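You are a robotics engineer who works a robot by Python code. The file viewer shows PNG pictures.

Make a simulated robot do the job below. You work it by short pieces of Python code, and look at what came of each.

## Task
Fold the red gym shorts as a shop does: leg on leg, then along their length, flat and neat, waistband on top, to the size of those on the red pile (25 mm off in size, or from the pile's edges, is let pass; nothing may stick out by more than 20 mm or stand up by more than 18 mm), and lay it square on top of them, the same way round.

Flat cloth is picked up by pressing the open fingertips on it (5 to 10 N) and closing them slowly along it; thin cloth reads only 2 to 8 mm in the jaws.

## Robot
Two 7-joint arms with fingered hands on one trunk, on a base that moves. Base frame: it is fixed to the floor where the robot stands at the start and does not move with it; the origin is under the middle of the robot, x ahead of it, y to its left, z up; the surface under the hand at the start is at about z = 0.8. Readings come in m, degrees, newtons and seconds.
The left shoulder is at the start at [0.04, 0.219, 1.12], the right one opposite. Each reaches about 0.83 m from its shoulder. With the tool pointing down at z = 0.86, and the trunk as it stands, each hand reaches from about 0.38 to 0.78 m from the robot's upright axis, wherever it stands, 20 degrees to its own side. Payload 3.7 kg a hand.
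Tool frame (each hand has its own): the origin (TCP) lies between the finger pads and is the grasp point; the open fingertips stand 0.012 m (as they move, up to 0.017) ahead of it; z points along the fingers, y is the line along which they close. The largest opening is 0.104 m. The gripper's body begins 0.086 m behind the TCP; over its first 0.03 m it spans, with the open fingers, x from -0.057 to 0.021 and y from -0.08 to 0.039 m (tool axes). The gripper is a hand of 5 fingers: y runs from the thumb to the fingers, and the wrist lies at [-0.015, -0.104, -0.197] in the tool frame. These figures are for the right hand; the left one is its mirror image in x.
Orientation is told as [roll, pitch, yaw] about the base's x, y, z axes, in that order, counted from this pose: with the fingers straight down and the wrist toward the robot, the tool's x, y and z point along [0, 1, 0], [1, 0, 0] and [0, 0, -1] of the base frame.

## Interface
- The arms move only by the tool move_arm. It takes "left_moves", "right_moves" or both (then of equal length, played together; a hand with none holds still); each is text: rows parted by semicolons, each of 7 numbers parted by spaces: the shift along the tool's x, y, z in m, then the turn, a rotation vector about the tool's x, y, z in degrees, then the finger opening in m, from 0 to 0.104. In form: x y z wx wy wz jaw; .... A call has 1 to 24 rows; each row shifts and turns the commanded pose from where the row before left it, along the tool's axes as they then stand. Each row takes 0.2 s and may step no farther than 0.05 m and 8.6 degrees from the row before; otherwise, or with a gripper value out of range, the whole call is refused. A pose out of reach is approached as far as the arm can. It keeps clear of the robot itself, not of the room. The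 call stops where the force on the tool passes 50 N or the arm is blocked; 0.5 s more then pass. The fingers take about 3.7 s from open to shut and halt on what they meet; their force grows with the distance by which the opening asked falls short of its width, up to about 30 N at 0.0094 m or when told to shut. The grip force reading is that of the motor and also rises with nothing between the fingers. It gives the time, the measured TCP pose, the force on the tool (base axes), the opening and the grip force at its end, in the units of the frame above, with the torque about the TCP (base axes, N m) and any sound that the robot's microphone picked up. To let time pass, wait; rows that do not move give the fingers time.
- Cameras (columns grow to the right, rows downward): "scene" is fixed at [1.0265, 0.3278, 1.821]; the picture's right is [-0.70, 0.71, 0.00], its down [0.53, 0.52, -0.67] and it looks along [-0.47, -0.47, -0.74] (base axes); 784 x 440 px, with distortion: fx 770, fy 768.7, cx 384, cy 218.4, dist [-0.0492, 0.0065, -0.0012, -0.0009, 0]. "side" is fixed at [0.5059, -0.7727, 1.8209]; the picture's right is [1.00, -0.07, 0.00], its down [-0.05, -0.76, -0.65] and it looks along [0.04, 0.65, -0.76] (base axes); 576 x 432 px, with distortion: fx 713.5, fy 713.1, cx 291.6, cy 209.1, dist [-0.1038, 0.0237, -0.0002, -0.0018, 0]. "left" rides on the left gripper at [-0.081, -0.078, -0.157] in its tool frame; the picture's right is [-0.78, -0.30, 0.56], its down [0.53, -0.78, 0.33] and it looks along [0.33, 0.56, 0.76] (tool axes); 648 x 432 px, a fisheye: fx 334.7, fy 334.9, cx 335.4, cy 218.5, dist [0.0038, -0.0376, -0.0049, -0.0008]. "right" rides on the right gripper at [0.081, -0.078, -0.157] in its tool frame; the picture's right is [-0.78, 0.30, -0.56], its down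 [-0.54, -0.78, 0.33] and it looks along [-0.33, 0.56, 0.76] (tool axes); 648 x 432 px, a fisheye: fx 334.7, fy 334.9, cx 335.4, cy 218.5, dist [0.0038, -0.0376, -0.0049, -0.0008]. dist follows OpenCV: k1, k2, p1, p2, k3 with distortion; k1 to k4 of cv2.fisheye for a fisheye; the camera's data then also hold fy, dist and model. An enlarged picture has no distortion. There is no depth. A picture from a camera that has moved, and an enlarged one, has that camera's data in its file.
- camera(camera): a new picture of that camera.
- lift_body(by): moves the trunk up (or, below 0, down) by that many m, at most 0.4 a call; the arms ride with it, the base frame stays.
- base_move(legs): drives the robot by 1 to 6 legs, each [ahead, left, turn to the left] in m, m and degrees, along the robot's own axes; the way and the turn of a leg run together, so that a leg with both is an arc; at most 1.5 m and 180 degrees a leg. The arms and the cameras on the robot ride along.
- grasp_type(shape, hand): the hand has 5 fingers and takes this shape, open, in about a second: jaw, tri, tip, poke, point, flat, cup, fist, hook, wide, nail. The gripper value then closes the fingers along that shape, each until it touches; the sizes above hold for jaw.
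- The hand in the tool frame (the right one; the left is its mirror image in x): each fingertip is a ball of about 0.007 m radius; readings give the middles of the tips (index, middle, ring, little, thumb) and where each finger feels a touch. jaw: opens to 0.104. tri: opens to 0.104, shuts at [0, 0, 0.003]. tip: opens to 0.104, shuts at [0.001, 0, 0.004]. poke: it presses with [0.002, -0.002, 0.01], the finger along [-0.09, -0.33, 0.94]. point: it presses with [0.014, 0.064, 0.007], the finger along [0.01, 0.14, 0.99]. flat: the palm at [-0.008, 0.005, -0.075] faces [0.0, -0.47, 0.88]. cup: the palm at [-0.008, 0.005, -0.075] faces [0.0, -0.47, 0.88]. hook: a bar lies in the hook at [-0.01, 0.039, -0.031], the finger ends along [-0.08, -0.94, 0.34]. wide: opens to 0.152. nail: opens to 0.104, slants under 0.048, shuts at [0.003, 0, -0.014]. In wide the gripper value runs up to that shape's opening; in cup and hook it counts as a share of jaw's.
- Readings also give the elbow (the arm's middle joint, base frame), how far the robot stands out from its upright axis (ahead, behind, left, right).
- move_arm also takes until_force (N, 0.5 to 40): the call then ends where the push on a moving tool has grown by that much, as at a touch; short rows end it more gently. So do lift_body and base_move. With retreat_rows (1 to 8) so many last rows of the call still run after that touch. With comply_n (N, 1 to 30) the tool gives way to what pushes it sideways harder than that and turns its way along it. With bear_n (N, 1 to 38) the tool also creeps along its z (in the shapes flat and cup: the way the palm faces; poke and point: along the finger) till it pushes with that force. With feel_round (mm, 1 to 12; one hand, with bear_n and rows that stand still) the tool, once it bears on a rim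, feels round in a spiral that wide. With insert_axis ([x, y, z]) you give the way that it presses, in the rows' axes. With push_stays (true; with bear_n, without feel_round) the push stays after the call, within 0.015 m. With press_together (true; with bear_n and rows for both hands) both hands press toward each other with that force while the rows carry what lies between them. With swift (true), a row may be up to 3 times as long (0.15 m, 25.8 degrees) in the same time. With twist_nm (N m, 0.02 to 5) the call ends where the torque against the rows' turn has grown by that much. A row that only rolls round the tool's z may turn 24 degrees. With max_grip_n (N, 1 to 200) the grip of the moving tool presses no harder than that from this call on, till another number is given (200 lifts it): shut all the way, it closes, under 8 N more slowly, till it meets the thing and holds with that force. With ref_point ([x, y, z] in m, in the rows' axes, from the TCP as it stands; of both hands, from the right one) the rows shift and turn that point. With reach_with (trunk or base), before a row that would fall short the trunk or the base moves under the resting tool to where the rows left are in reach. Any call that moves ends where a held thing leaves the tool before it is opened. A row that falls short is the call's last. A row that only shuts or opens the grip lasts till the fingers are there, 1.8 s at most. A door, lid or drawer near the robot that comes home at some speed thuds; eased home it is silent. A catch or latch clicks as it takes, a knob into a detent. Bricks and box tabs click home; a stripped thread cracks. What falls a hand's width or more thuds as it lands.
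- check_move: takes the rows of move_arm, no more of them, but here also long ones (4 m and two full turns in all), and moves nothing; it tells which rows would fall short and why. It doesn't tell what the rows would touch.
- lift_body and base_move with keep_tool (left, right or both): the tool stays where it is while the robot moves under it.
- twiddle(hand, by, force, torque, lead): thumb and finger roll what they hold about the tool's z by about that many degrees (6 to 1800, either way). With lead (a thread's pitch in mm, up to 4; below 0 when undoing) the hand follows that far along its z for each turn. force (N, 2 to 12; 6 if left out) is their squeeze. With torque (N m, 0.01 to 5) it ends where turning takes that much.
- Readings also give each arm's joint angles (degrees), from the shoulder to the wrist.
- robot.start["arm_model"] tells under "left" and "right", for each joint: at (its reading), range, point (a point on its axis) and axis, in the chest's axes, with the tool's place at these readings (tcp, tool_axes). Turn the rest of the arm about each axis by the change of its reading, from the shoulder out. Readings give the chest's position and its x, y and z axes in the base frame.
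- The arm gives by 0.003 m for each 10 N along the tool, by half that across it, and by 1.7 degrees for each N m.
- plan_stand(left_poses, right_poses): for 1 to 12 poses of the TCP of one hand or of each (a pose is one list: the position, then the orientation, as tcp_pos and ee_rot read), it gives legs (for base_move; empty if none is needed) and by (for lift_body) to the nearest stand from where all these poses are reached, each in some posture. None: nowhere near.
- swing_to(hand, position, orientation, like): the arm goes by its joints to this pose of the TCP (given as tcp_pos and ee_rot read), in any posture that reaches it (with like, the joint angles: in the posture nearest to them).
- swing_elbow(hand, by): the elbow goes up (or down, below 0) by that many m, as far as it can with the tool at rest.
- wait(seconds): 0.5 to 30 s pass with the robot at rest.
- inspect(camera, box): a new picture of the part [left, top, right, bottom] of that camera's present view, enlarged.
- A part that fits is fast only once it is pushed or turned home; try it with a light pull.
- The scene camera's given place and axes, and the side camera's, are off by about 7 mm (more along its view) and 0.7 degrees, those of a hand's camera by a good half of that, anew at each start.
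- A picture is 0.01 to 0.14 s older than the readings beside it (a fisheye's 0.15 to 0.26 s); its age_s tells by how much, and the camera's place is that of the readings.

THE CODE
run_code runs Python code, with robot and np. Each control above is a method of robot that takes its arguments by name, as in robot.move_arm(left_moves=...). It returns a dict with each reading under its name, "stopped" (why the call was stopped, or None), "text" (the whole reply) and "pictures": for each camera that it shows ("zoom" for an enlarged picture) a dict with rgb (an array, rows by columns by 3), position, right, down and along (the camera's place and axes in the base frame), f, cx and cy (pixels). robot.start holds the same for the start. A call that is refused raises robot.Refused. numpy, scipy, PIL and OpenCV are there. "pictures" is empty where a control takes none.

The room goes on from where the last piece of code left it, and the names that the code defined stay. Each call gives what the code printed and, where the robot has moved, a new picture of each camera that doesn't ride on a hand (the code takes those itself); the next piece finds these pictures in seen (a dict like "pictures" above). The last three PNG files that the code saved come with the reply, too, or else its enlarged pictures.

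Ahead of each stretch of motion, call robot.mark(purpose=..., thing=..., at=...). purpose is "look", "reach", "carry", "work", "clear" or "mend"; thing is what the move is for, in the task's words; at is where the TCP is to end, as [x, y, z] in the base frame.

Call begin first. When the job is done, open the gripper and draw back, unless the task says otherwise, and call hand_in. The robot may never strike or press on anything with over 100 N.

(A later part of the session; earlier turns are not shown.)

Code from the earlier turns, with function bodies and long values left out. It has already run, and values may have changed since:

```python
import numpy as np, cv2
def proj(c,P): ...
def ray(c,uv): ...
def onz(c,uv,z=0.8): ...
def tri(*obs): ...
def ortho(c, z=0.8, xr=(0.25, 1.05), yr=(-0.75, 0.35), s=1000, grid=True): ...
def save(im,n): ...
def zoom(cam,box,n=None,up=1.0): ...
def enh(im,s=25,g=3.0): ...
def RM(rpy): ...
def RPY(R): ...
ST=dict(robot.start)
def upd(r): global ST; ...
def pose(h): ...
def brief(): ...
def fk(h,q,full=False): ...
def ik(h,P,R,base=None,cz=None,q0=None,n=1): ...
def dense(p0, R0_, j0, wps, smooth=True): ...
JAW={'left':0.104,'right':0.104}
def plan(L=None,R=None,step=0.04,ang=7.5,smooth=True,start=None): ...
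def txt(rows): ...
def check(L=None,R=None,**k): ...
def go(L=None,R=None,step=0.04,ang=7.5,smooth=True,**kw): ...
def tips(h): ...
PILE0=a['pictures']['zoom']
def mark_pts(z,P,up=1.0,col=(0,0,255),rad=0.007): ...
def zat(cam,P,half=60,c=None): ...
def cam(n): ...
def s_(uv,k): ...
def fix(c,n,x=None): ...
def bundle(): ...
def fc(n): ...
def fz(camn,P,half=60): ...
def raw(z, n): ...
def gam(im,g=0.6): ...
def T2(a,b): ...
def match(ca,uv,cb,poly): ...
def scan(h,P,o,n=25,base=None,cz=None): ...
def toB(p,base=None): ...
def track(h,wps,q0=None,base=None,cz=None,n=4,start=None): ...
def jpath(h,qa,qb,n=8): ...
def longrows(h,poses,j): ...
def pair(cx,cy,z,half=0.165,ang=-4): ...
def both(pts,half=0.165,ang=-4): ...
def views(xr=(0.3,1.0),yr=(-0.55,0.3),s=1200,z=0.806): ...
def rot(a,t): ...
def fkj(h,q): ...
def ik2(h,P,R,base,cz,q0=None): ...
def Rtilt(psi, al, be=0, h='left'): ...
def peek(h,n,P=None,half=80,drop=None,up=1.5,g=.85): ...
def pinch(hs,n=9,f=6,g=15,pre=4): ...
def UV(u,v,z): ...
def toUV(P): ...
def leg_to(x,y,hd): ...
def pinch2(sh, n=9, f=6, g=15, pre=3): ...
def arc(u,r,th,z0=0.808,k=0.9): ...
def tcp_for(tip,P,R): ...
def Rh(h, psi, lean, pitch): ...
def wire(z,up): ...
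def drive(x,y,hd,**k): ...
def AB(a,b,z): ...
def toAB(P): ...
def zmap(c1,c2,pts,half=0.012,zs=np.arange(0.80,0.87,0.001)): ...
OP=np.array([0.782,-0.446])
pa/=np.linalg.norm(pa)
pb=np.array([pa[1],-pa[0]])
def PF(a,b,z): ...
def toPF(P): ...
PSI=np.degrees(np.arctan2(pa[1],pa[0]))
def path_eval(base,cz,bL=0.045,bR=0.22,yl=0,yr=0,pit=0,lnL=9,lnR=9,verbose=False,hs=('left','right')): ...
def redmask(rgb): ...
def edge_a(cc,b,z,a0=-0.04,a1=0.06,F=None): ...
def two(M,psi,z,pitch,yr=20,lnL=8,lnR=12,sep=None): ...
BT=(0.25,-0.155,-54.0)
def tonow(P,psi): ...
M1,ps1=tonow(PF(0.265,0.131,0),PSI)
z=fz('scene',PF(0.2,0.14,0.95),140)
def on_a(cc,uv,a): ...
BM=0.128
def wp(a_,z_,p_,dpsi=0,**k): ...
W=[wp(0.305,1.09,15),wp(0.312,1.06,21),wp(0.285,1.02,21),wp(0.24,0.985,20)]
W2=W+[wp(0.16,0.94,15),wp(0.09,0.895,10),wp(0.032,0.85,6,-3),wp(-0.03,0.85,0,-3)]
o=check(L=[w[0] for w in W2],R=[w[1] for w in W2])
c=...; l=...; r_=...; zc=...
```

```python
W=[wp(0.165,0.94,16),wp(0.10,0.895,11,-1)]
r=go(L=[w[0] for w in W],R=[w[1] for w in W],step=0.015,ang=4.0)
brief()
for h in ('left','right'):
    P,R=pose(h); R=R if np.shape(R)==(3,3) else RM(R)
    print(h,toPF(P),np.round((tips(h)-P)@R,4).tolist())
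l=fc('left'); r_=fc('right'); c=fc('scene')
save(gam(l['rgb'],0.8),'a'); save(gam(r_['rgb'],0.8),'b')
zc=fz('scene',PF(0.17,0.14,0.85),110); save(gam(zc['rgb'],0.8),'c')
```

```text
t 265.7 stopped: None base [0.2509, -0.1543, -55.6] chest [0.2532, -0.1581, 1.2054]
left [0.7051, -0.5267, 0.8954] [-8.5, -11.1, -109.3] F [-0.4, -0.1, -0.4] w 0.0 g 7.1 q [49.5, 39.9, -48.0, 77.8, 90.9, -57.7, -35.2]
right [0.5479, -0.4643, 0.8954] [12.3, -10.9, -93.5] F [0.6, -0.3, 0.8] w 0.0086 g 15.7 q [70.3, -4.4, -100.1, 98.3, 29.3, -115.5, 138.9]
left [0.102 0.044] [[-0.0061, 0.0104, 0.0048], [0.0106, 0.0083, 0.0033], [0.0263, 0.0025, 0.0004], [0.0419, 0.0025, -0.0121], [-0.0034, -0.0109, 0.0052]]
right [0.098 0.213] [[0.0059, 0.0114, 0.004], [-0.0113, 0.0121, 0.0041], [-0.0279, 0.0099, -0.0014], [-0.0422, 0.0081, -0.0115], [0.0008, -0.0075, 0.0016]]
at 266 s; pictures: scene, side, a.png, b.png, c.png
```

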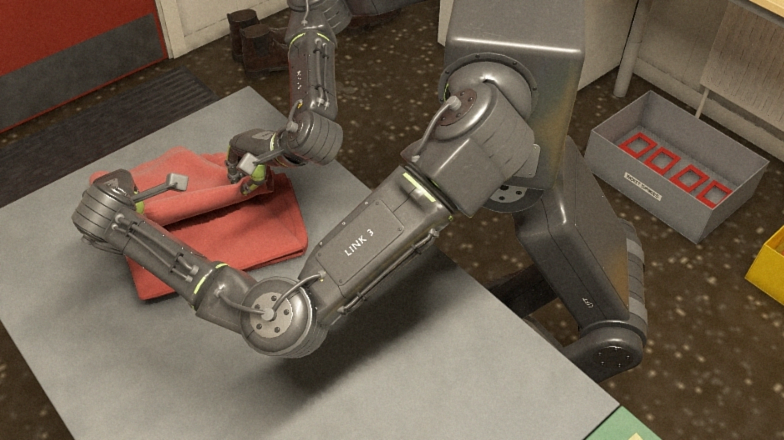

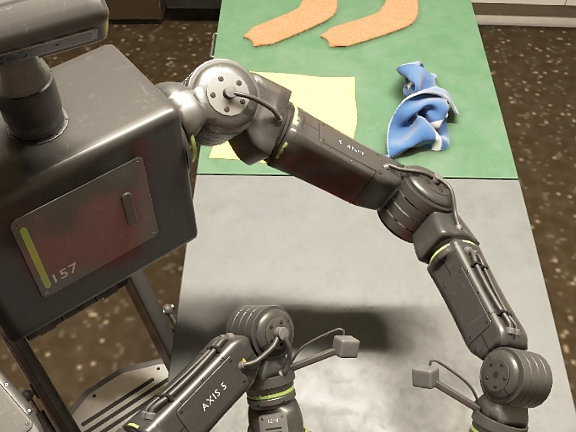

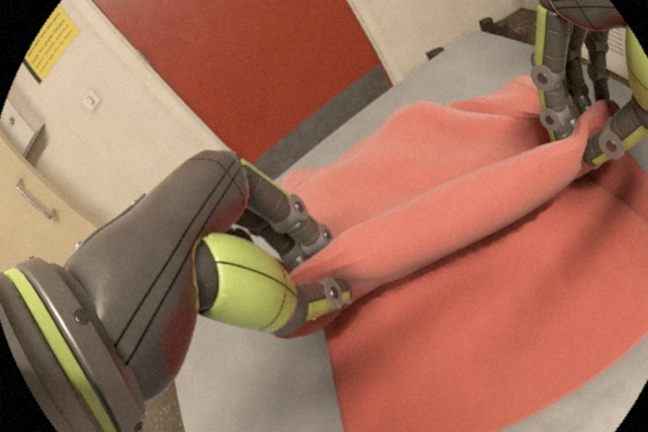

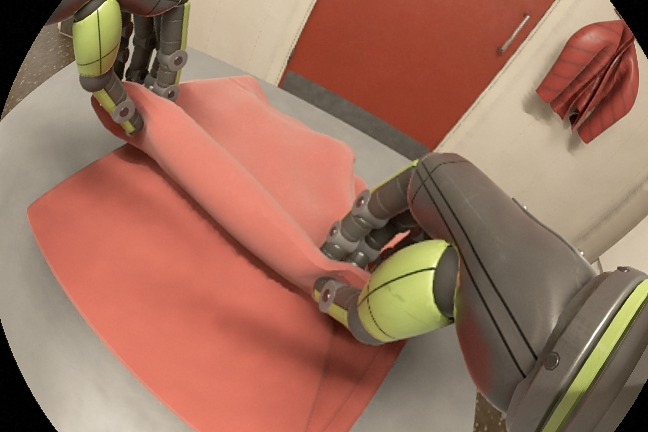

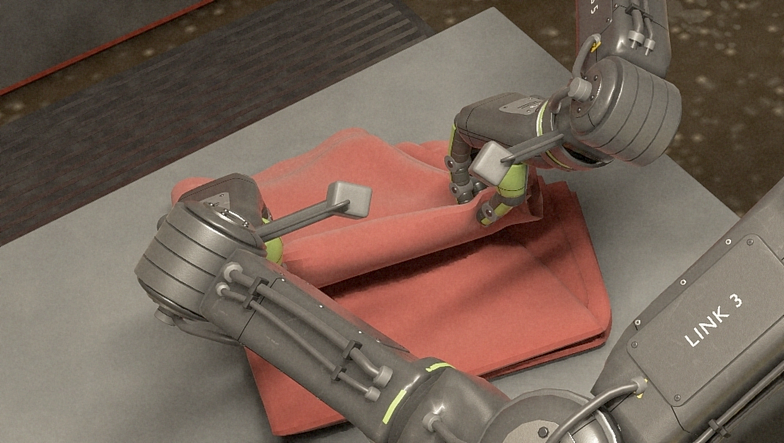

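```python
BM=0.131
W=[wp(0.06,0.868,7,-2),wp(0.031,0.850,4,-2.5)]
r=go(L=[w[0] for w in W],R=[w[1] for w in W],step=0.012,ang=4.0)
brief()
for h in ('left','right'):
    P,R=pose(h); R=R if np.shape(R)==(3,3) else RM(R)
    print(h,toPF(P))
l=fc('left'); r_=fc('right'); c=fc('scene')
save(gam(l['rgb'],0.9),'a'); save(gam(r_['rgb'],0.9),'b')
zc=fz('scene',PF(0.15,0.14,0.84),110); save(gam(zc['rgb'],0.9),'c')
```

```text
t 267.8 stopped: None base [0.2509, -0.1544, -55.7] chest [0.2516, -0.1574, 1.2066]
left [0.7258, -0.4633, 0.8534] [-7.8, -3.9, -112.3] F [-2.2, -2.4, 4.6] w 0.0 g 15.6 q [45.3, 45.7, -49.0, 79.1, 91.6, -60.9, -40.4]
right [0.5691, -0.3994, 0.8544] [11.9, -4.4, -93.4] F [-1.4, -5.2, 10.1] w 0.0086 g 15.7 q [57.0, -11.7, -95.1, 89.4, 20.2, -114.8, 134.4]
left [0.036 0.047]
right [0.03  0.216]
at 268 s; pictures: scene, side, a.png, b.png, c.png
```

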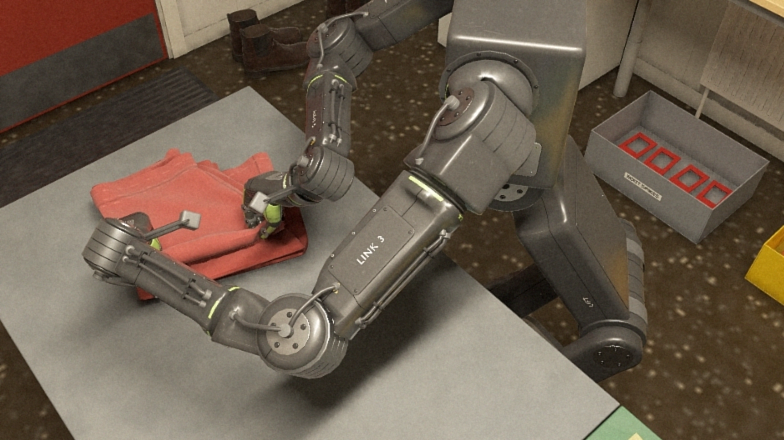

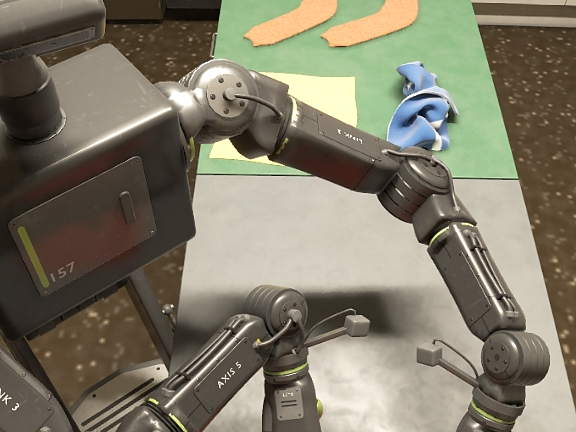

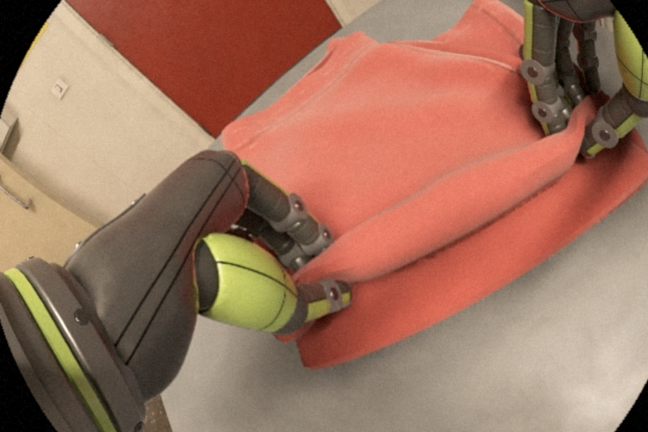

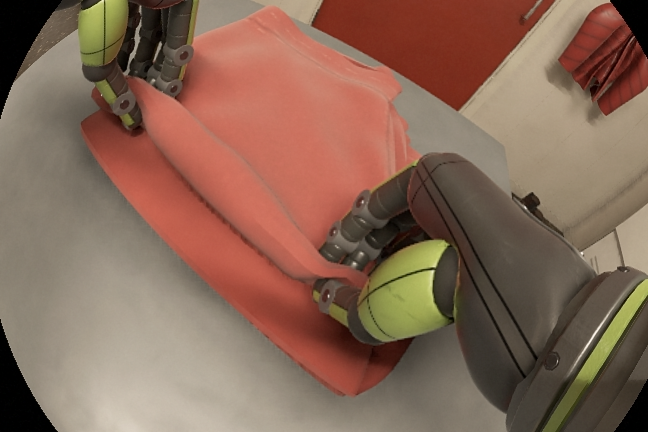

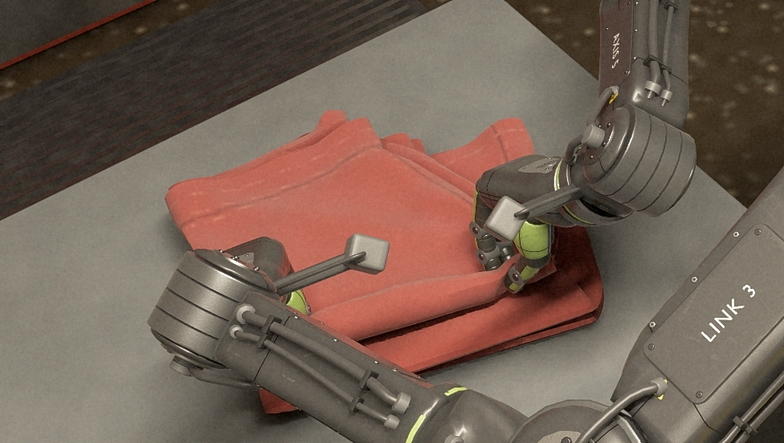

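```python
zc=fz('scene',PF(0.15,0.14,0.84),110)
def T(n,*obs):
    P,e=tri(*obs); print(n,toPF(P),round(P[2],4),np.round(e,4)); return P
T('pile FL',(l,(306,368)),(r_,(81,127)),(zc,(268,414)))
T('pile FL hands',(l,(306,368)),(r_,(81,127)))
T('band centre',(l,(221,135)),(r_,(271,6)),(zc,(166,190)))
T('band L1 outer',(l,(362,32)),(r_,(402,88)),(zc,(366,119)))
T('band L4 outer',(l,(333,39)),(r_,(390,68)),(zc,(337,111)))
T('hem outer',(l,(478,0)),(zc,(521,119)))
T('pile NL',(r_,(350,397)),(zc,(598,316)))
save(enh(ortho(zc,0.85,(0.36,0.86),(-0.8,-0.3),1600)),'a')
za=fz('right',PF(0.22,0.14,0.85),110); save(gam(za['rgb'],1.1),'b')
zb=fz('left',PF(0.22,0.17,0.85),130); save(gam(zb['rgb'],1.1),'c')
```

```text
pile FL [-0.003  0.002] 0.8261 [0.0027 0.0031 0.0005]
pile FL hands [-0.003  0.002] 0.8259 [0.0029 0.0029]
band centre [ 0.242 -0.02 ] 0.8592 [0.0032 0.0023 0.0012]
band L1 outer [0.251 0.159] 0.8633 [0.0026 0.0014 0.0017]
band L4 outer [0.269 0.134] 0.8654 [0.002  0.0026 0.0036]
hem outer [0.219 0.287] 0.8469 [0.0049 0.0049]
pile NL [-0.008  0.277] 0.8145 [0.0009 0.0009]
at 268 s; pictures: a.png, b.png, c.png
```

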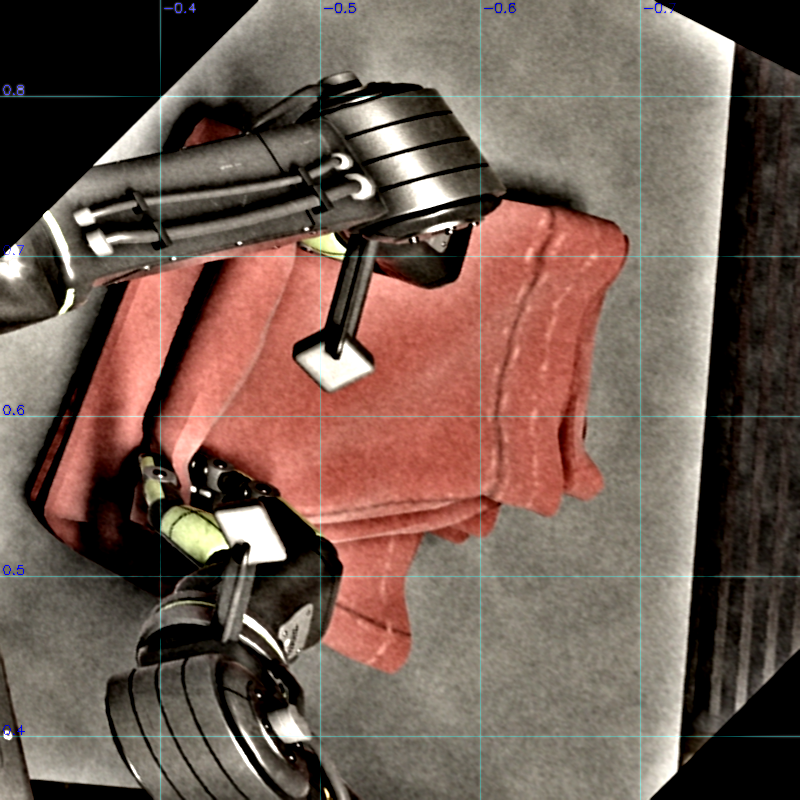

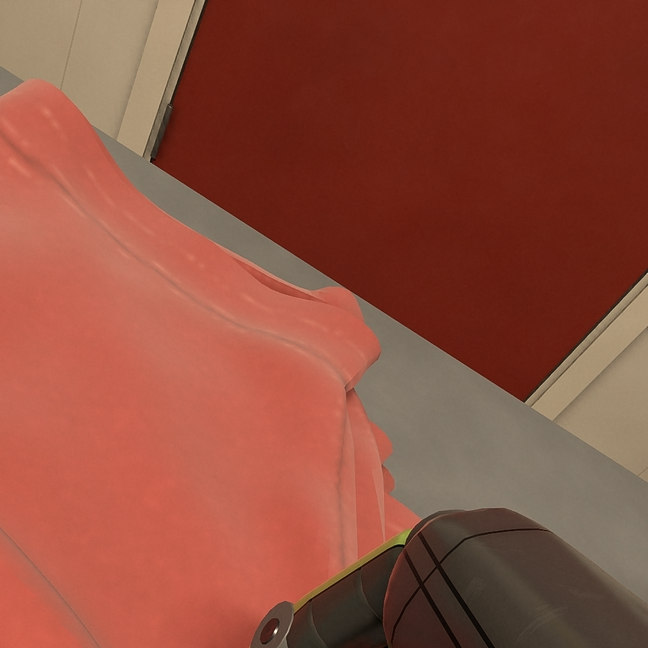

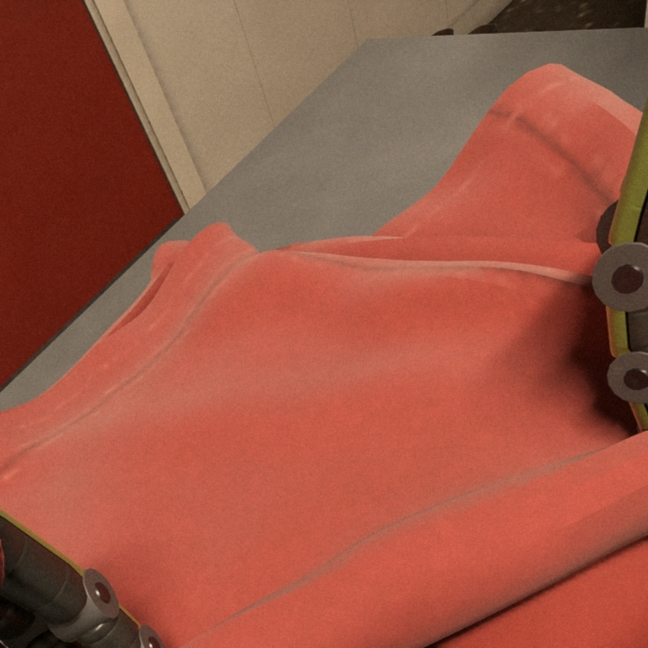

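```python
r=go(L=[(PF(0.034,0.050,0.857),Rh('left',PSI-2,8,3),None)],R=[(PF(0.023,0.220,0.858),Rh('right',PSI+17.5,12,2),None)],step=0.004)
brief()
robot.mark(purpose='clear',thing='red gym shorts: fold edge',at=[float(x) for x in PF(0.0,0.13,0.92)])
n=7
t='; '.join('0 -0.0024 0 0 0 0 %.4f'%(0.010+(0.044-0.010)*(i+1)/n) for i in range(n))+'; 0 0 0 0 0 0 0.044'
r=robot.move_arm(left_moves=t,right_moves=t); upd(r); JAW['left']=JAW['right']=0.044
brief()
for h in ('left','right'): print(h,[tuple(np.r_[toPF(q),round(q[2],4)].tolist()) for q in tips(h)])
l=fc('left'); r_=fc('right'); c=fc('scene')
save(gam(l['rgb'],0.9),'a'); save(gam(r_['rgb'],0.9),'b')
zc=fz('scene',PF(0.15,0.14,0.84),110); save(gam(zc['rgb'],0.9),'c')
```

```text
t 269.1 stopped: None base [0.251, -0.1542, -55.6] chest [0.253, -0.1575, 1.2063]
left [0.7251, -0.4594, 0.8553] [-7.9, -3.1, -111.6] F [-0.7, -1.0, 2.4] w 0.0 g 16.1 q [45.3, 46.5, -49.3, 80.9, 90.6, -60.9, -38.0]
right [0.5688, -0.3912, 0.856] [12.1, -2.0, -93.0] F [1.6, -4.8, 5.7] w 0.0086 g 16.1 q [56.5, -11.1, -93.7, 91.1, 21.0, -114.6, 134.4]
t 271.9 stopped: None base [0.2509, -0.1544, -55.6] chest [0.2531, -0.157, 1.2063]
left [0.7306, -0.4443, 0.8533] [-7.9, -3.1, -111.7] F [-0.4, -0.5, 1.5] w 0.0434 g 0.0 q [43.6, 48.6, -48.4, 82.2, 91.8, -60.8, -39.3]
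right [0.5688, -0.3729, 0.8546] [12.1, -1.6, -93.1] F [0.8, -1.6, 4.8] w 0.0446 g 0.0 q [55.1, -13.1, -94.2, 90.6, 20.5, -115.8, 135.4]
left [(0.045, 0.057, 0.8514), (0.045, 0.039, 0.8495), (0.047, 0.021, 0.851), (0.047, 0.006, 0.862), (-0.013, 0.048, 0.8486)]
right [(0.031, 0.21, 0.8526), (0.037, 0.226, 0.8493), (0.042, 0.242, 0.8486), (0.048, 0.258, 0.8593), (-0.024, 0.233, 0.8511)]
at 272 s; pictures: scene, side, a.png, b.png, c.png
```

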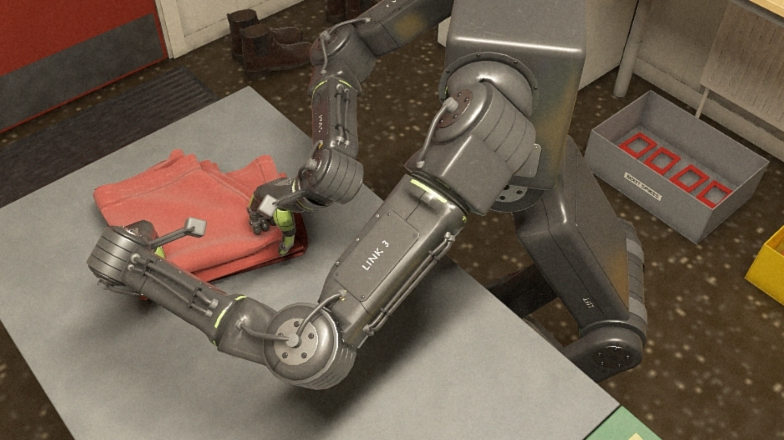

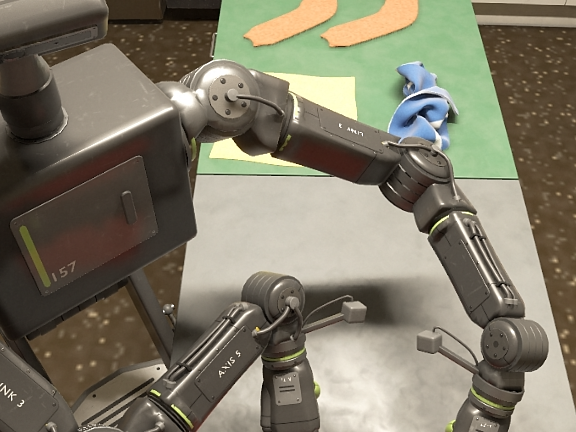

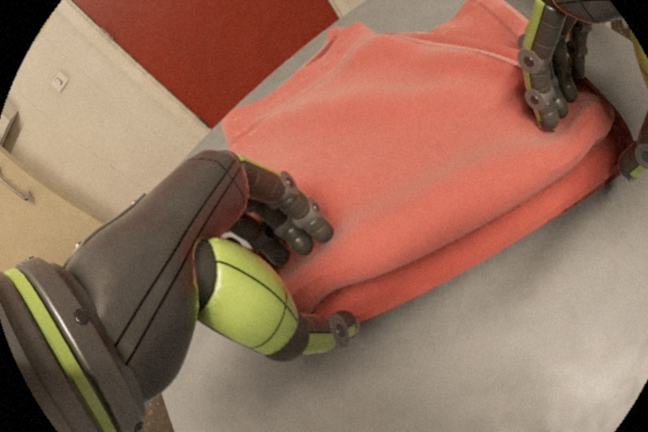

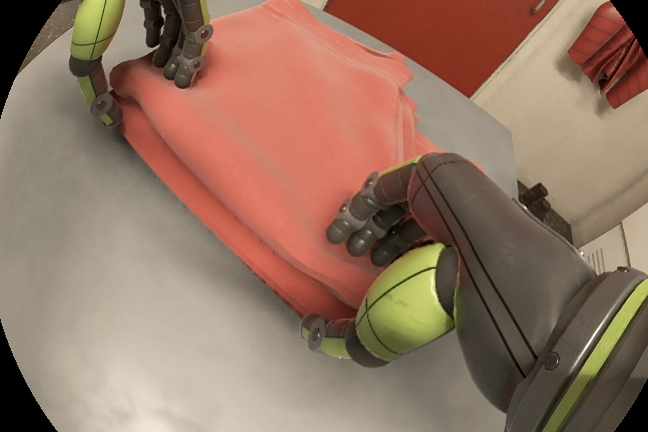

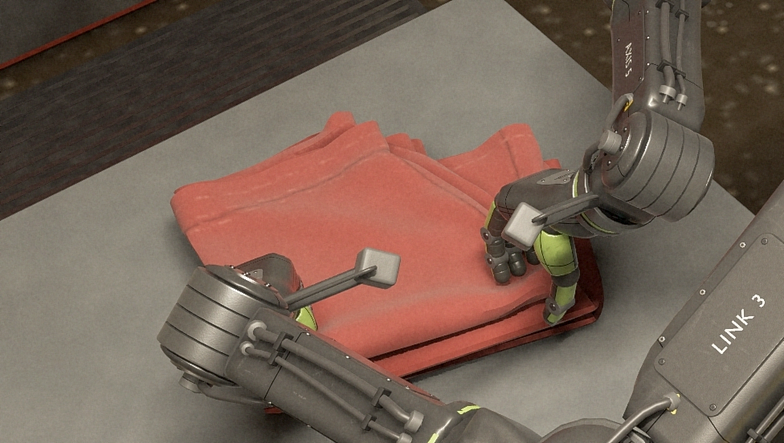

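```python
PL,RL0=pose('left'); PR,RR0=pose('right')
Ls=[(PL+[0,0,0.035],None,None),(PF(0.16,-0.05,0.985),Rh('left',-100,8,4),0.06)]
Rs=[(PR+[0,0,0.035],None,None),(PF(0.17,0.29,0.985),Rh('right',-75,12,0),0.06)]
o=check(L=Ls,R=Rs)
r=go(L=Ls,R=Rs,step=0.03)
brief()
l=fc('left'); r_=fc('right'); c=fc('scene')
save(gam(l['rgb'],1.0),'a'); save(gam(r_['rgb'],1.0),'b')
zc=fz('scene',PF(0.135,0.15,0.84),110); save(gam(zc['rgb'],0.9),'c')
```

```text
8 rows: every row is in reach
left fingertips at the last pose, as now bent (base frame): [[0.762, -0.642, 0.983], [0.779, -0.645, 0.981], [0.796, -0.648, 0.982], [0.811, -0.651, 0.992], [0.778, -0.585, 0.979]]
right fingertips at the last pose, as now bent (base frame): [[0.464, -0.532, 0.98], [0.448, -0.536, 0.976], [0.432, -0.543, 0.975], [0.416, -0.547, 0.985], [0.443, -0.477, 0.98]]
t 274.8 stopped: None base [0.2509, -0.1543, -55.6] chest [0.2525, -0.1588, 1.206]
left [0.7729, -0.6145, 0.9845] [-8.0, -3.7, -99.5] F [0.2, 0.1, 0.3] w 0.0596 g 0.0 q [73.6, 23.3, -51.5, 44.1, 84.1, -68.4, -32.0]
right [0.4503, -0.506, 0.9828] [12.1, 0.3, -75.1] F [0.3, -0.1, 0.6] w 0.0592 g 0.0 q [91.0, 25.6, -98.0, 129.7, 49.3, -96.0, 128.0]
at 275 s; pictures: scene, side, a.png, b.png, c.png
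```

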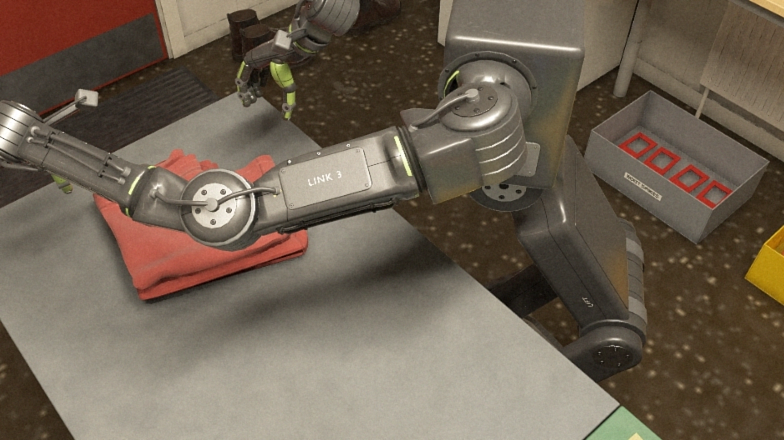

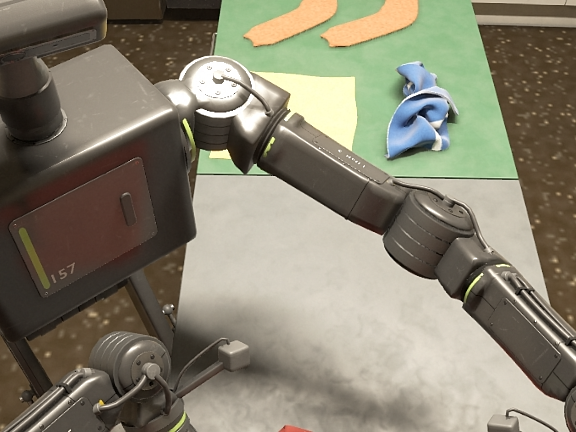

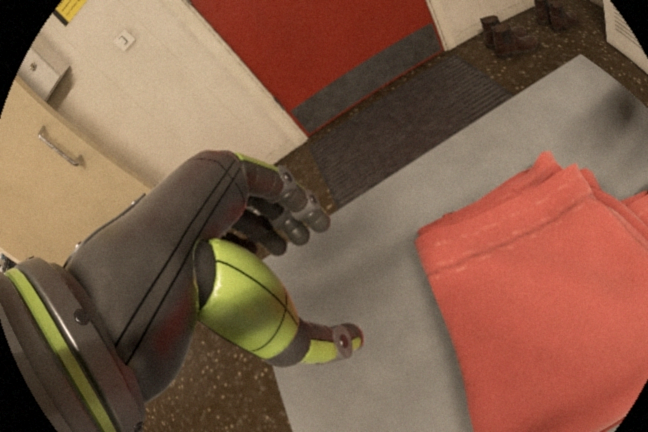

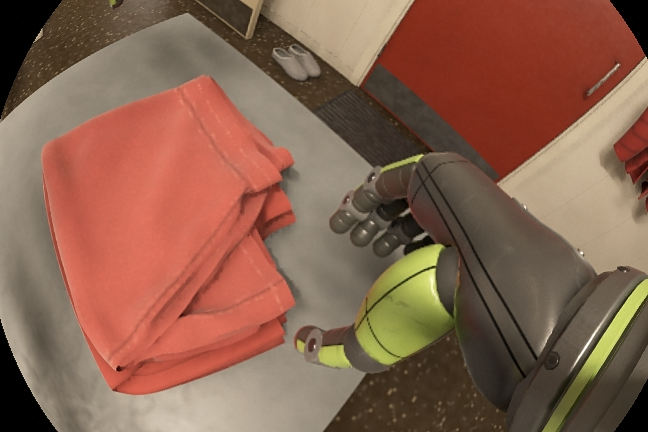

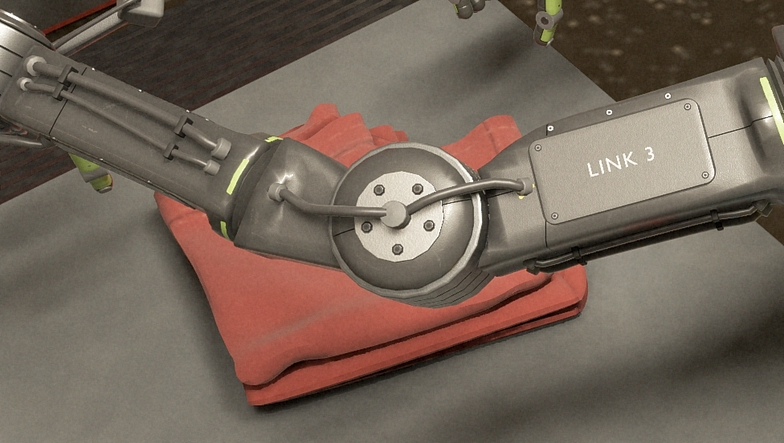

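```python
import cv2
def orthoPF(cc,z,ar=(-0.04,0.32),br=(-0.06,0.36),sc=2000,outline=True,gm=1.0):
    W_=int((br[1]-br[0])*sc); H_=int((ar[1]-ar[0])*sc)
    bb,aa=np.meshgrid(br[0]+np.arange(W_)/sc, ar[1]-np.arange(H_)/sc)
    P=np.stack([OP[0]+aa*pa[0]+bb*pb[0],OP[1]+aa*pa[1]+bb*pb[1],np.full(aa.shape,z)],-1).reshape(-1,3)
    uv=np.asarray(proj(cc,P)).reshape(H_,W_,2).astype(np.float32)
    im=cv2.remap(np.ascontiguousarray(cc['rgb']),uv[...,0],uv[...,1],cv2.INTER_CUBIC)
    if gm!=1: im=gam(im,gm)
    im=np.ascontiguousarray(im)
    px=lambda a,b:(int((b-br[0])*sc),int((ar[1]-a)*sc))
    if outline:
        for a in np.arange(0,0.31,0.05):
            cv2.line(im,px(a,br[0]),px(a,br[0]+0.01),(0,0,255),1); cv2.putText(im,'%.2f'%a,px(a,br[0]+0.01),0,0.4,(0,0,255),1)
        for b in np.arange(0,0.36,0.05):
            cv2.line(im,px(ar[0],b),px(ar[0]+0.01,b),(0,0,255),1); cv2.putText(im,'%.2f'%b,px(ar[0]+0.012,b),0,0.4,(0,0,255),1)
        pts=np.array([px(*p) for p in OUTL]); cv2.polylines(im,[pts],True,(0,255,255),1)
    return im
p0=fix(PILE0,'scene')
for zz in (0.825,0.835):
    print(zz,[tuple(toPF(onz(p0,p,zz)).tolist()) for p in [(222,388),(137,122),(395,50),(412,82),(450,103),(550,75),(580,82),(620,262)]])
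OUTL=[(0,0),(0.268,0),(0.268,0.19),(0.225,0.19),(0.2,0.2),(0.199,0.289),(0.185,0.307),(0,0.272)]
save(orthoPF(r_,0.85,gm=1.3),'a'); save(orthoPF(l,0.85,gm=1.3),'b'); save(orthoPF(p0,0.83),'c')
```

```text
0.825 [(0.003, 0.002), (0.266, 0.001), (0.261, 0.194), (0.222, 0.195), (0.189, 0.214), (0.186, 0.291), (0.17, 0.309), (-0.006, 0.273)]
0.835 [(-0.005, 0.002), (0.255, 0.002), (0.25, 0.192), (0.212, 0.193), (0.179, 0.212), (0.176, 0.288), (0.16, 0.306), (-0.014, 0.27)]
at 275 s; pictures: a.png, b.png, c.png
```

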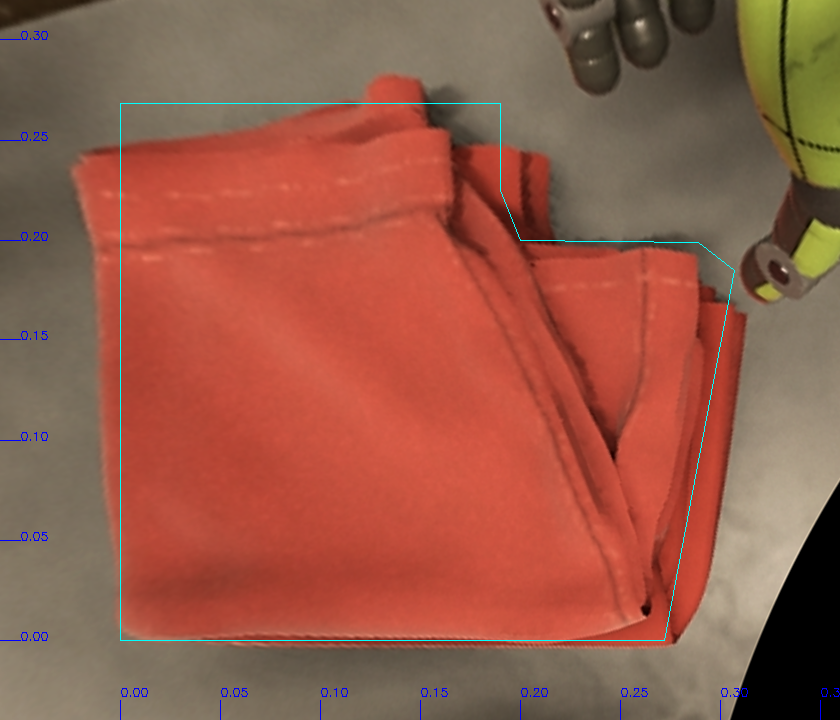

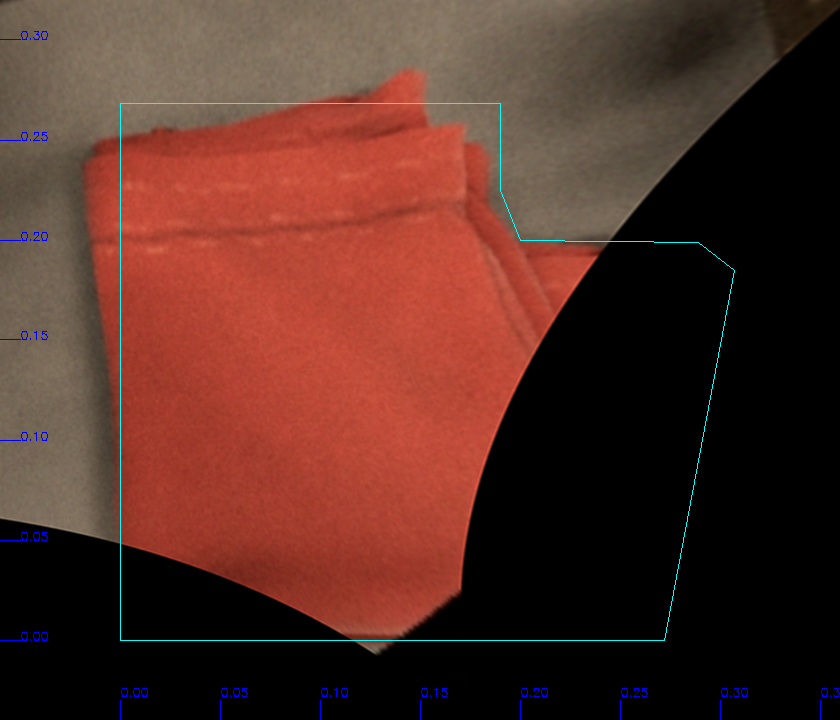

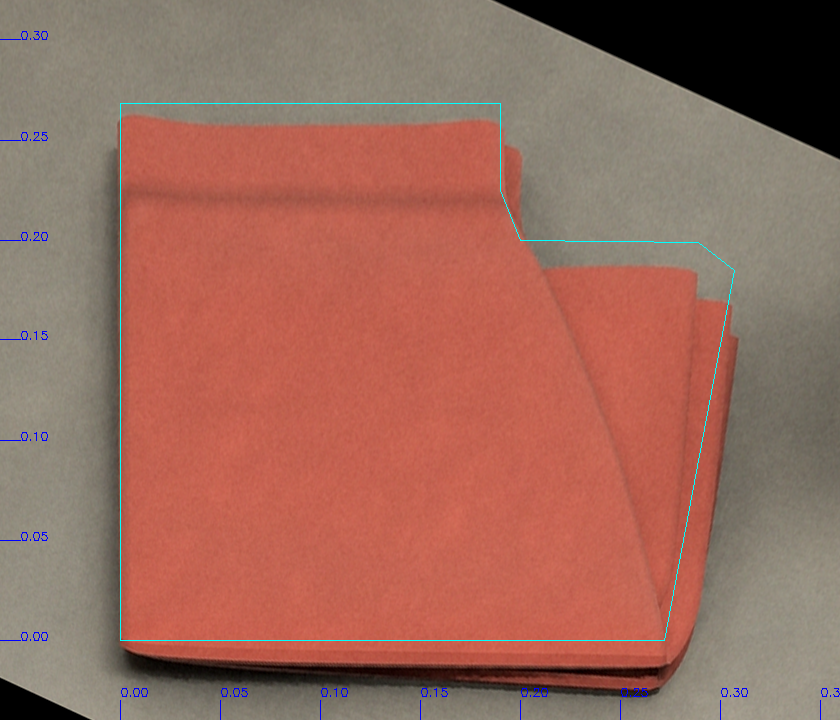

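```python
za=fz('right',PF(0.245,0.15,0.85),55); save(gam(za['rgb'],1.2),'a')
zb=fz('left',PF(0.245,0.14,0.85),50); save(gam(zb['rgb'],1.2),'b')
zc=fz('scene',PF(0.255,0.14,0.85),35); save(gam(zc['rgb'],1.0),'c')
```

```text
at 275 s; pictures: a.png, b.png, c.png
```

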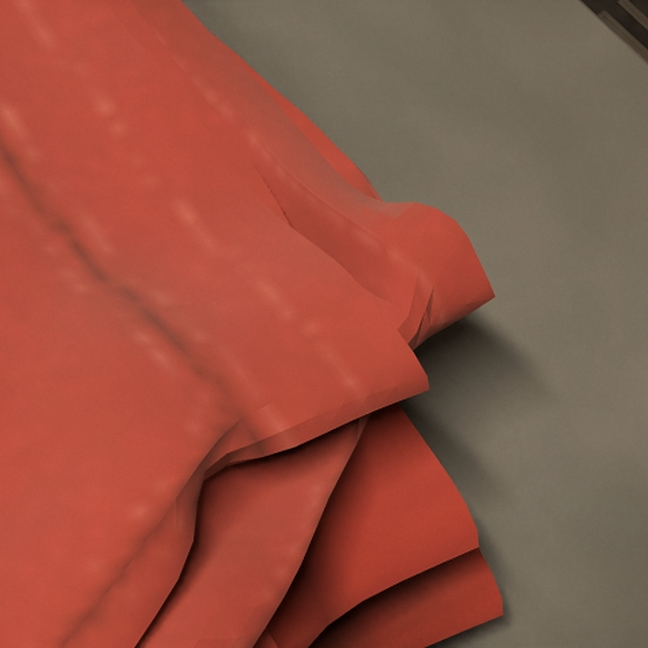

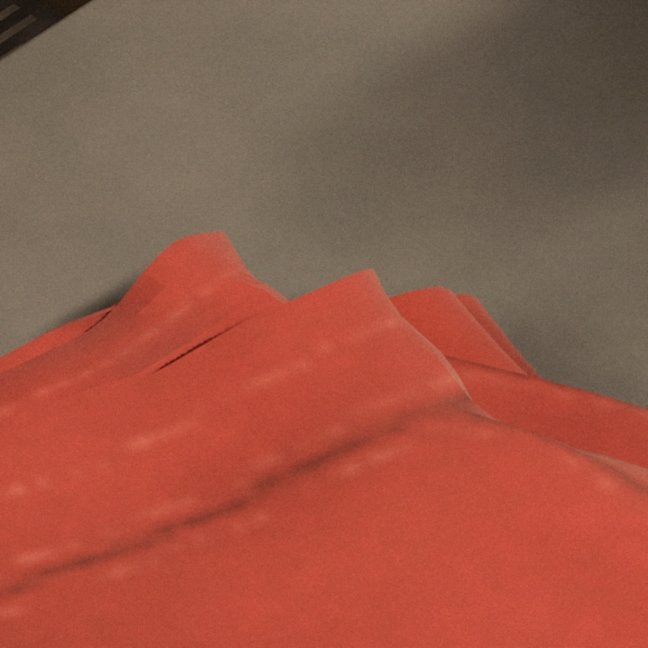

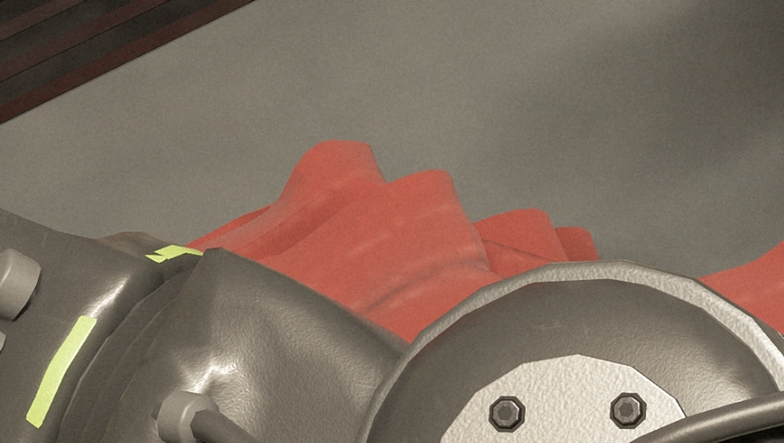

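```python
T('L34 tip',(za,(494,296)),(zb,(223,232)),(zc,(369,145)))
T('L34 hump',(za,(420,203)),(zb,(190,238)),(zc,(325,142)))
T('L1 tip',(za,(428,388)),(zb,(373,269)),(zc,(447,172)))
T('L1 seam',(za,(240,422)),(zb,(468,400)),(zc,(488,272)))
T('pile top corner',(za,(478,547)),(zb,(448,288)),(zc,(545,210)))
T('pile 2nd corner',(za,(503,613)),(zb,(474,294)),(zc,(590,230)))
za2=fz('right',PF(0.235,0.0,0.85),40); zb2=fz('left',PF(0.235,0.0,0.85),45); zc2=fz('scene',PF(0.235,0.0,0.85),35)
save(gam(za2['rgb'],1.2),'a'); save(gam(zb2['rgb'],1.2),'b')
za3=fz('right',PF(0.1,0.26,0.84),110); save(gam(za3['rgb'],1.2),'c')
```

```text
L34 tip [0.28  0.151] 0.8514 [0.0007 0.0009 0.0011]
L34 hump [0.266 0.137] 0.8709 [0.0016 0.0026 0.001 ]
L1 tip [0.251 0.168] 0.8583 [0.0015 0.0009 0.0016]
L1 seam [0.211 0.165] 0.8593 [0.002  0.0021 0.003 ]
pile top corner [0.257 0.193] 0.8279 [0.001  0.0005 0.001 ]
pile 2nd corner [0.262 0.205] 0.8119 [0.0003 0.0007 0.0006]
at 275 s; pictures: a.png, b.png, c.png
```

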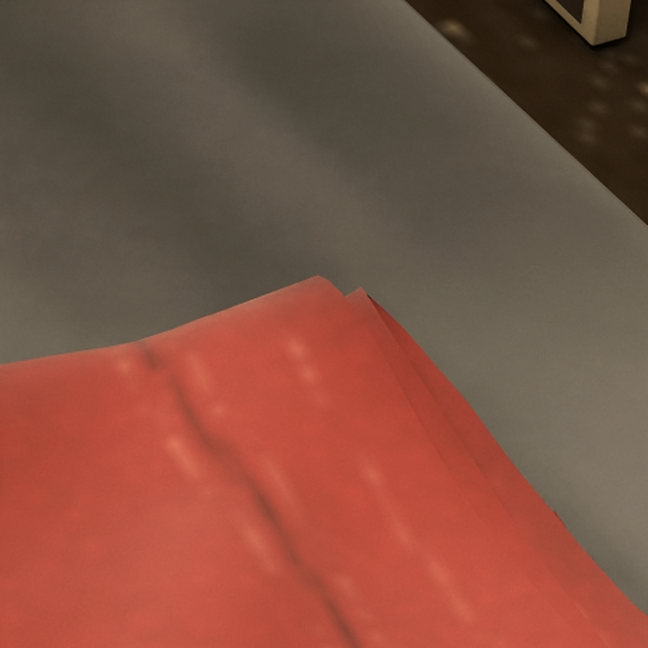

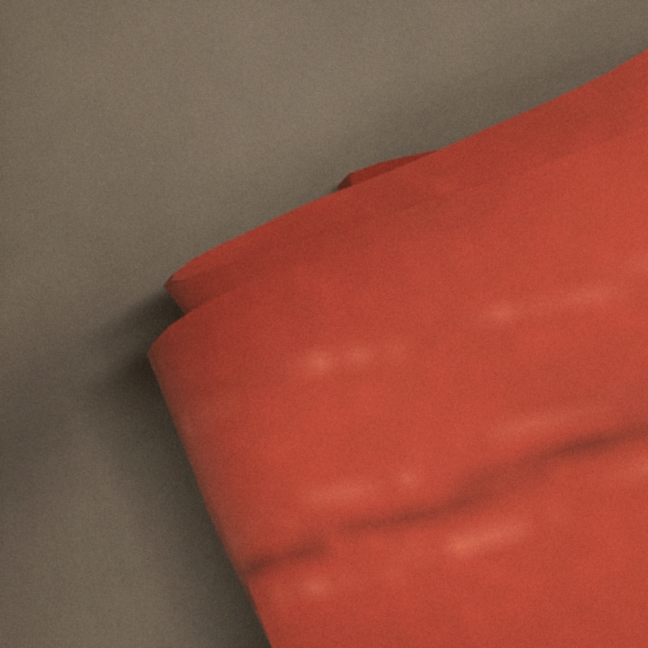

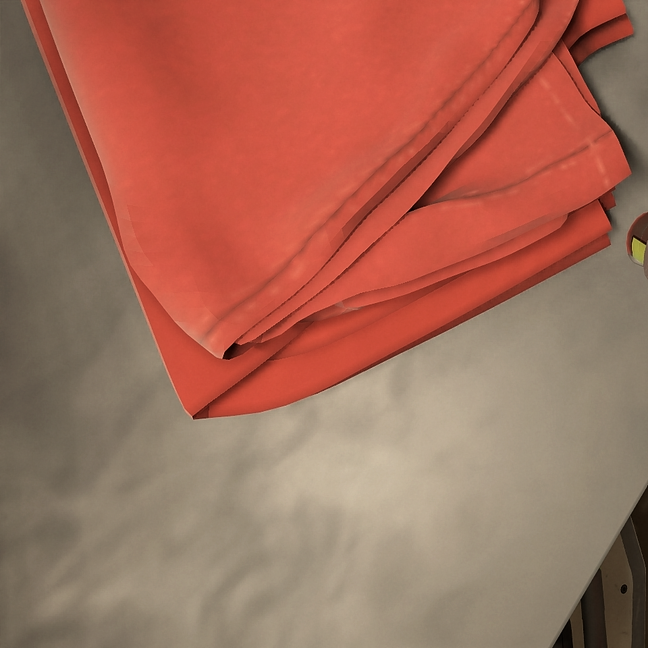

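```python
za=fz('right',PF(0.16,0.28,0.84),50); save(gam(za['rgb'],1.2),'a')
zb=fz('right',PF(0.03,0.255,0.845),50); save(gam(zb['rgb'],1.2),'b')
zc=fz('scene',PF(0.01,0.17,0.845),65); save(gam(zc['rgb'],1.0),'c')
```

```text
at 275 s; pictures: a.png, b.png, c.png
```

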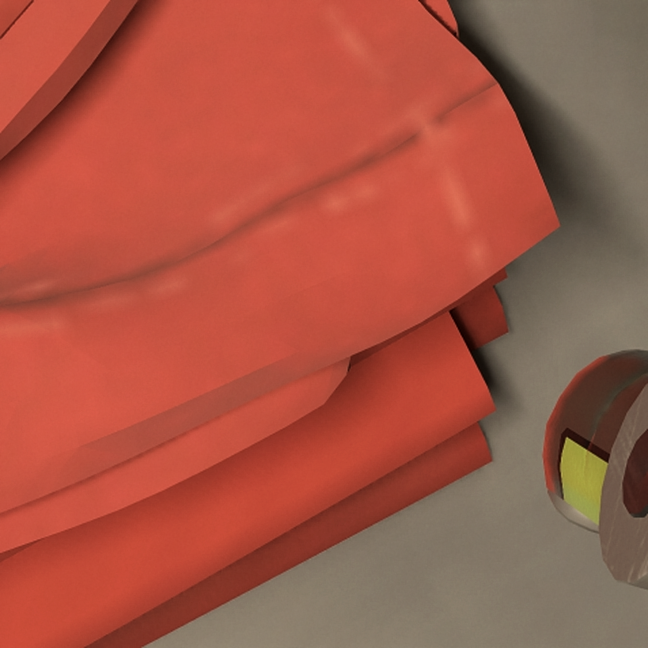

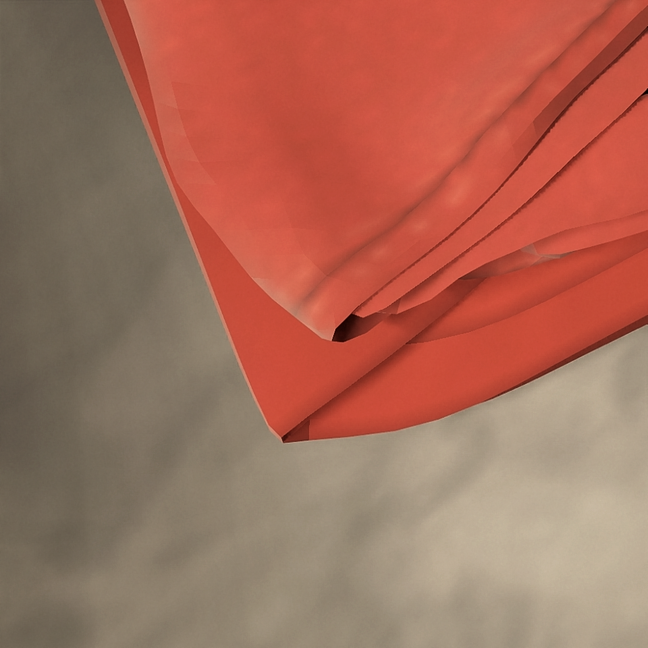

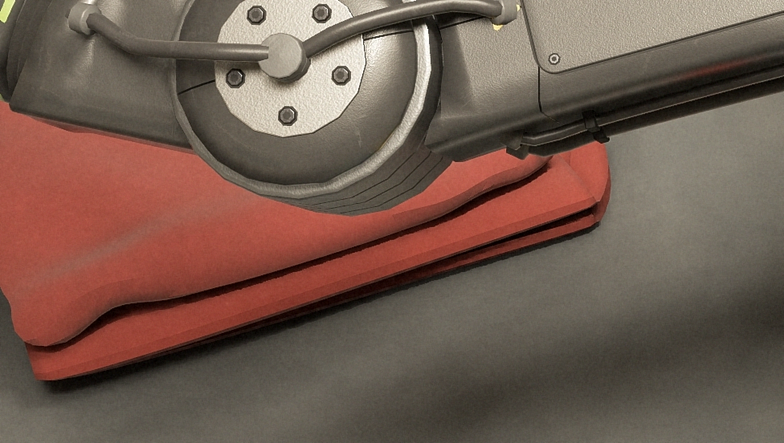

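```python
def by_thumb(h,Pth,R,j):
    return np.array(Pth)-R@np.array([0,-(j/2+0.008),0.003])
Rt=Rh('right',PSI+90,0,45)
Ppre=by_thumb('right',PF(0.275,0.285,0.836),Rt,0.045)
Pin=by_thumb('right',PF(0.27,0.145,0.836),Rt,0.045)
print(Ppre,Pin)
Rs=[(PF(0.25,0.27,0.93),Rh('right',-45,5,25),0.05),(Ppre,Rt,0.045)]
o=check(R=Rs+[(Pin,Rt,0.045)])
q0=np.array(ST['right_joint angles'])
for P_,R_,_ in Rs+[(Pin,Rt,0)]:
    e,q0,cl=ik2('right',P_,R_,tuple(ST['robot x, y, heading']),1.206,q0); print(e,q0,cl)
```

```text
[ 0.43784014 -0.61242782  0.85968808] [ 0.57096044 -0.6560625   0.85968808]
15 rows: every row is in reach
right fingertips at the last pose, as now bent (base frame): [[0.601, -0.66, 0.883], [0.595, -0.676, 0.883], [0.588, -0.691, 0.886], [0.575, -0.703, 0.896], [0.549, -0.647, 0.831]]
0.1 [  87.   41. -120.  128.    0.  -70.  112.] 0.155
0.1 [  69.   49. -122.  106.  -66.  -46.  138.] 0.169
0.2 [  70.   29. -115.   82.  -57.  -37.  142.] 0.248
at 275 s; pictures: scene, side
```

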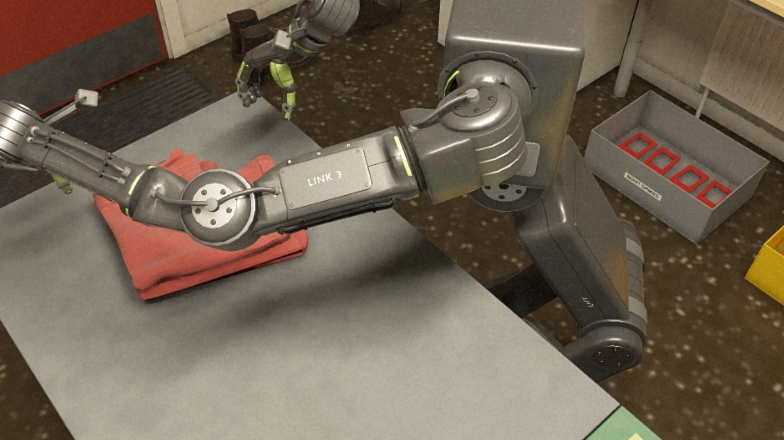

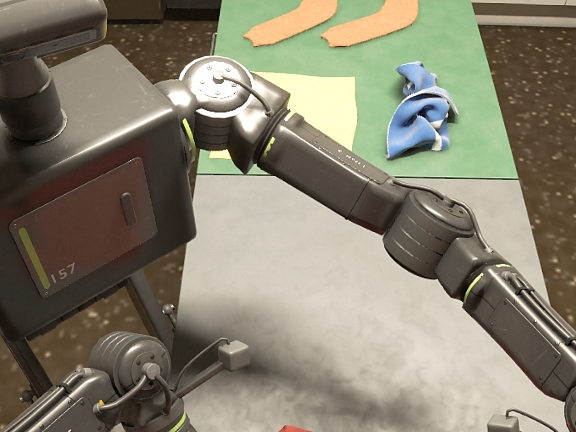

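```python
robot.mark(purpose='reach',thing='red gym shorts: waistband corner that sticks out',at=[float(x) for x in Pin])
r=go(R=Rs,step=0.025,ang=6)
brief()
r_=fc('right'); save(gam(r_['rgb'],1.0),'a')
za=fz('right',PF(0.15,0.28,0.838),95); save(gam(za['rgb'],0.9),'b')
zb=fz('right',PF(0.24,0.16,0.85),55); save(gam(zb['rgb'],0.9),'c')
```

```text
t 278.2 stopped: None base [0.2509, -0.1543, -55.6] chest [0.2514, -0.1593, 1.205]
left [0.7721, -0.6151, 0.9841] [-8.0, -3.7, -99.5] F [0.2, 0.2, 0.4] w 0.0596 g 0.1 q [73.7, 23.3, -51.5, 44.1, 84.1, -68.5, -31.9]
right [0.438, -0.6123, 0.8599] [0.3, -45.0, -20.3] F [0.7, -0.1, 3.2] w 0.046 g 0.0 q [69.6, 49.3, -122.8, 107.9, -64.7, -47.1, 137.3]
at 278 s; pictures: scene, side, a.png, b.png, c.png
```

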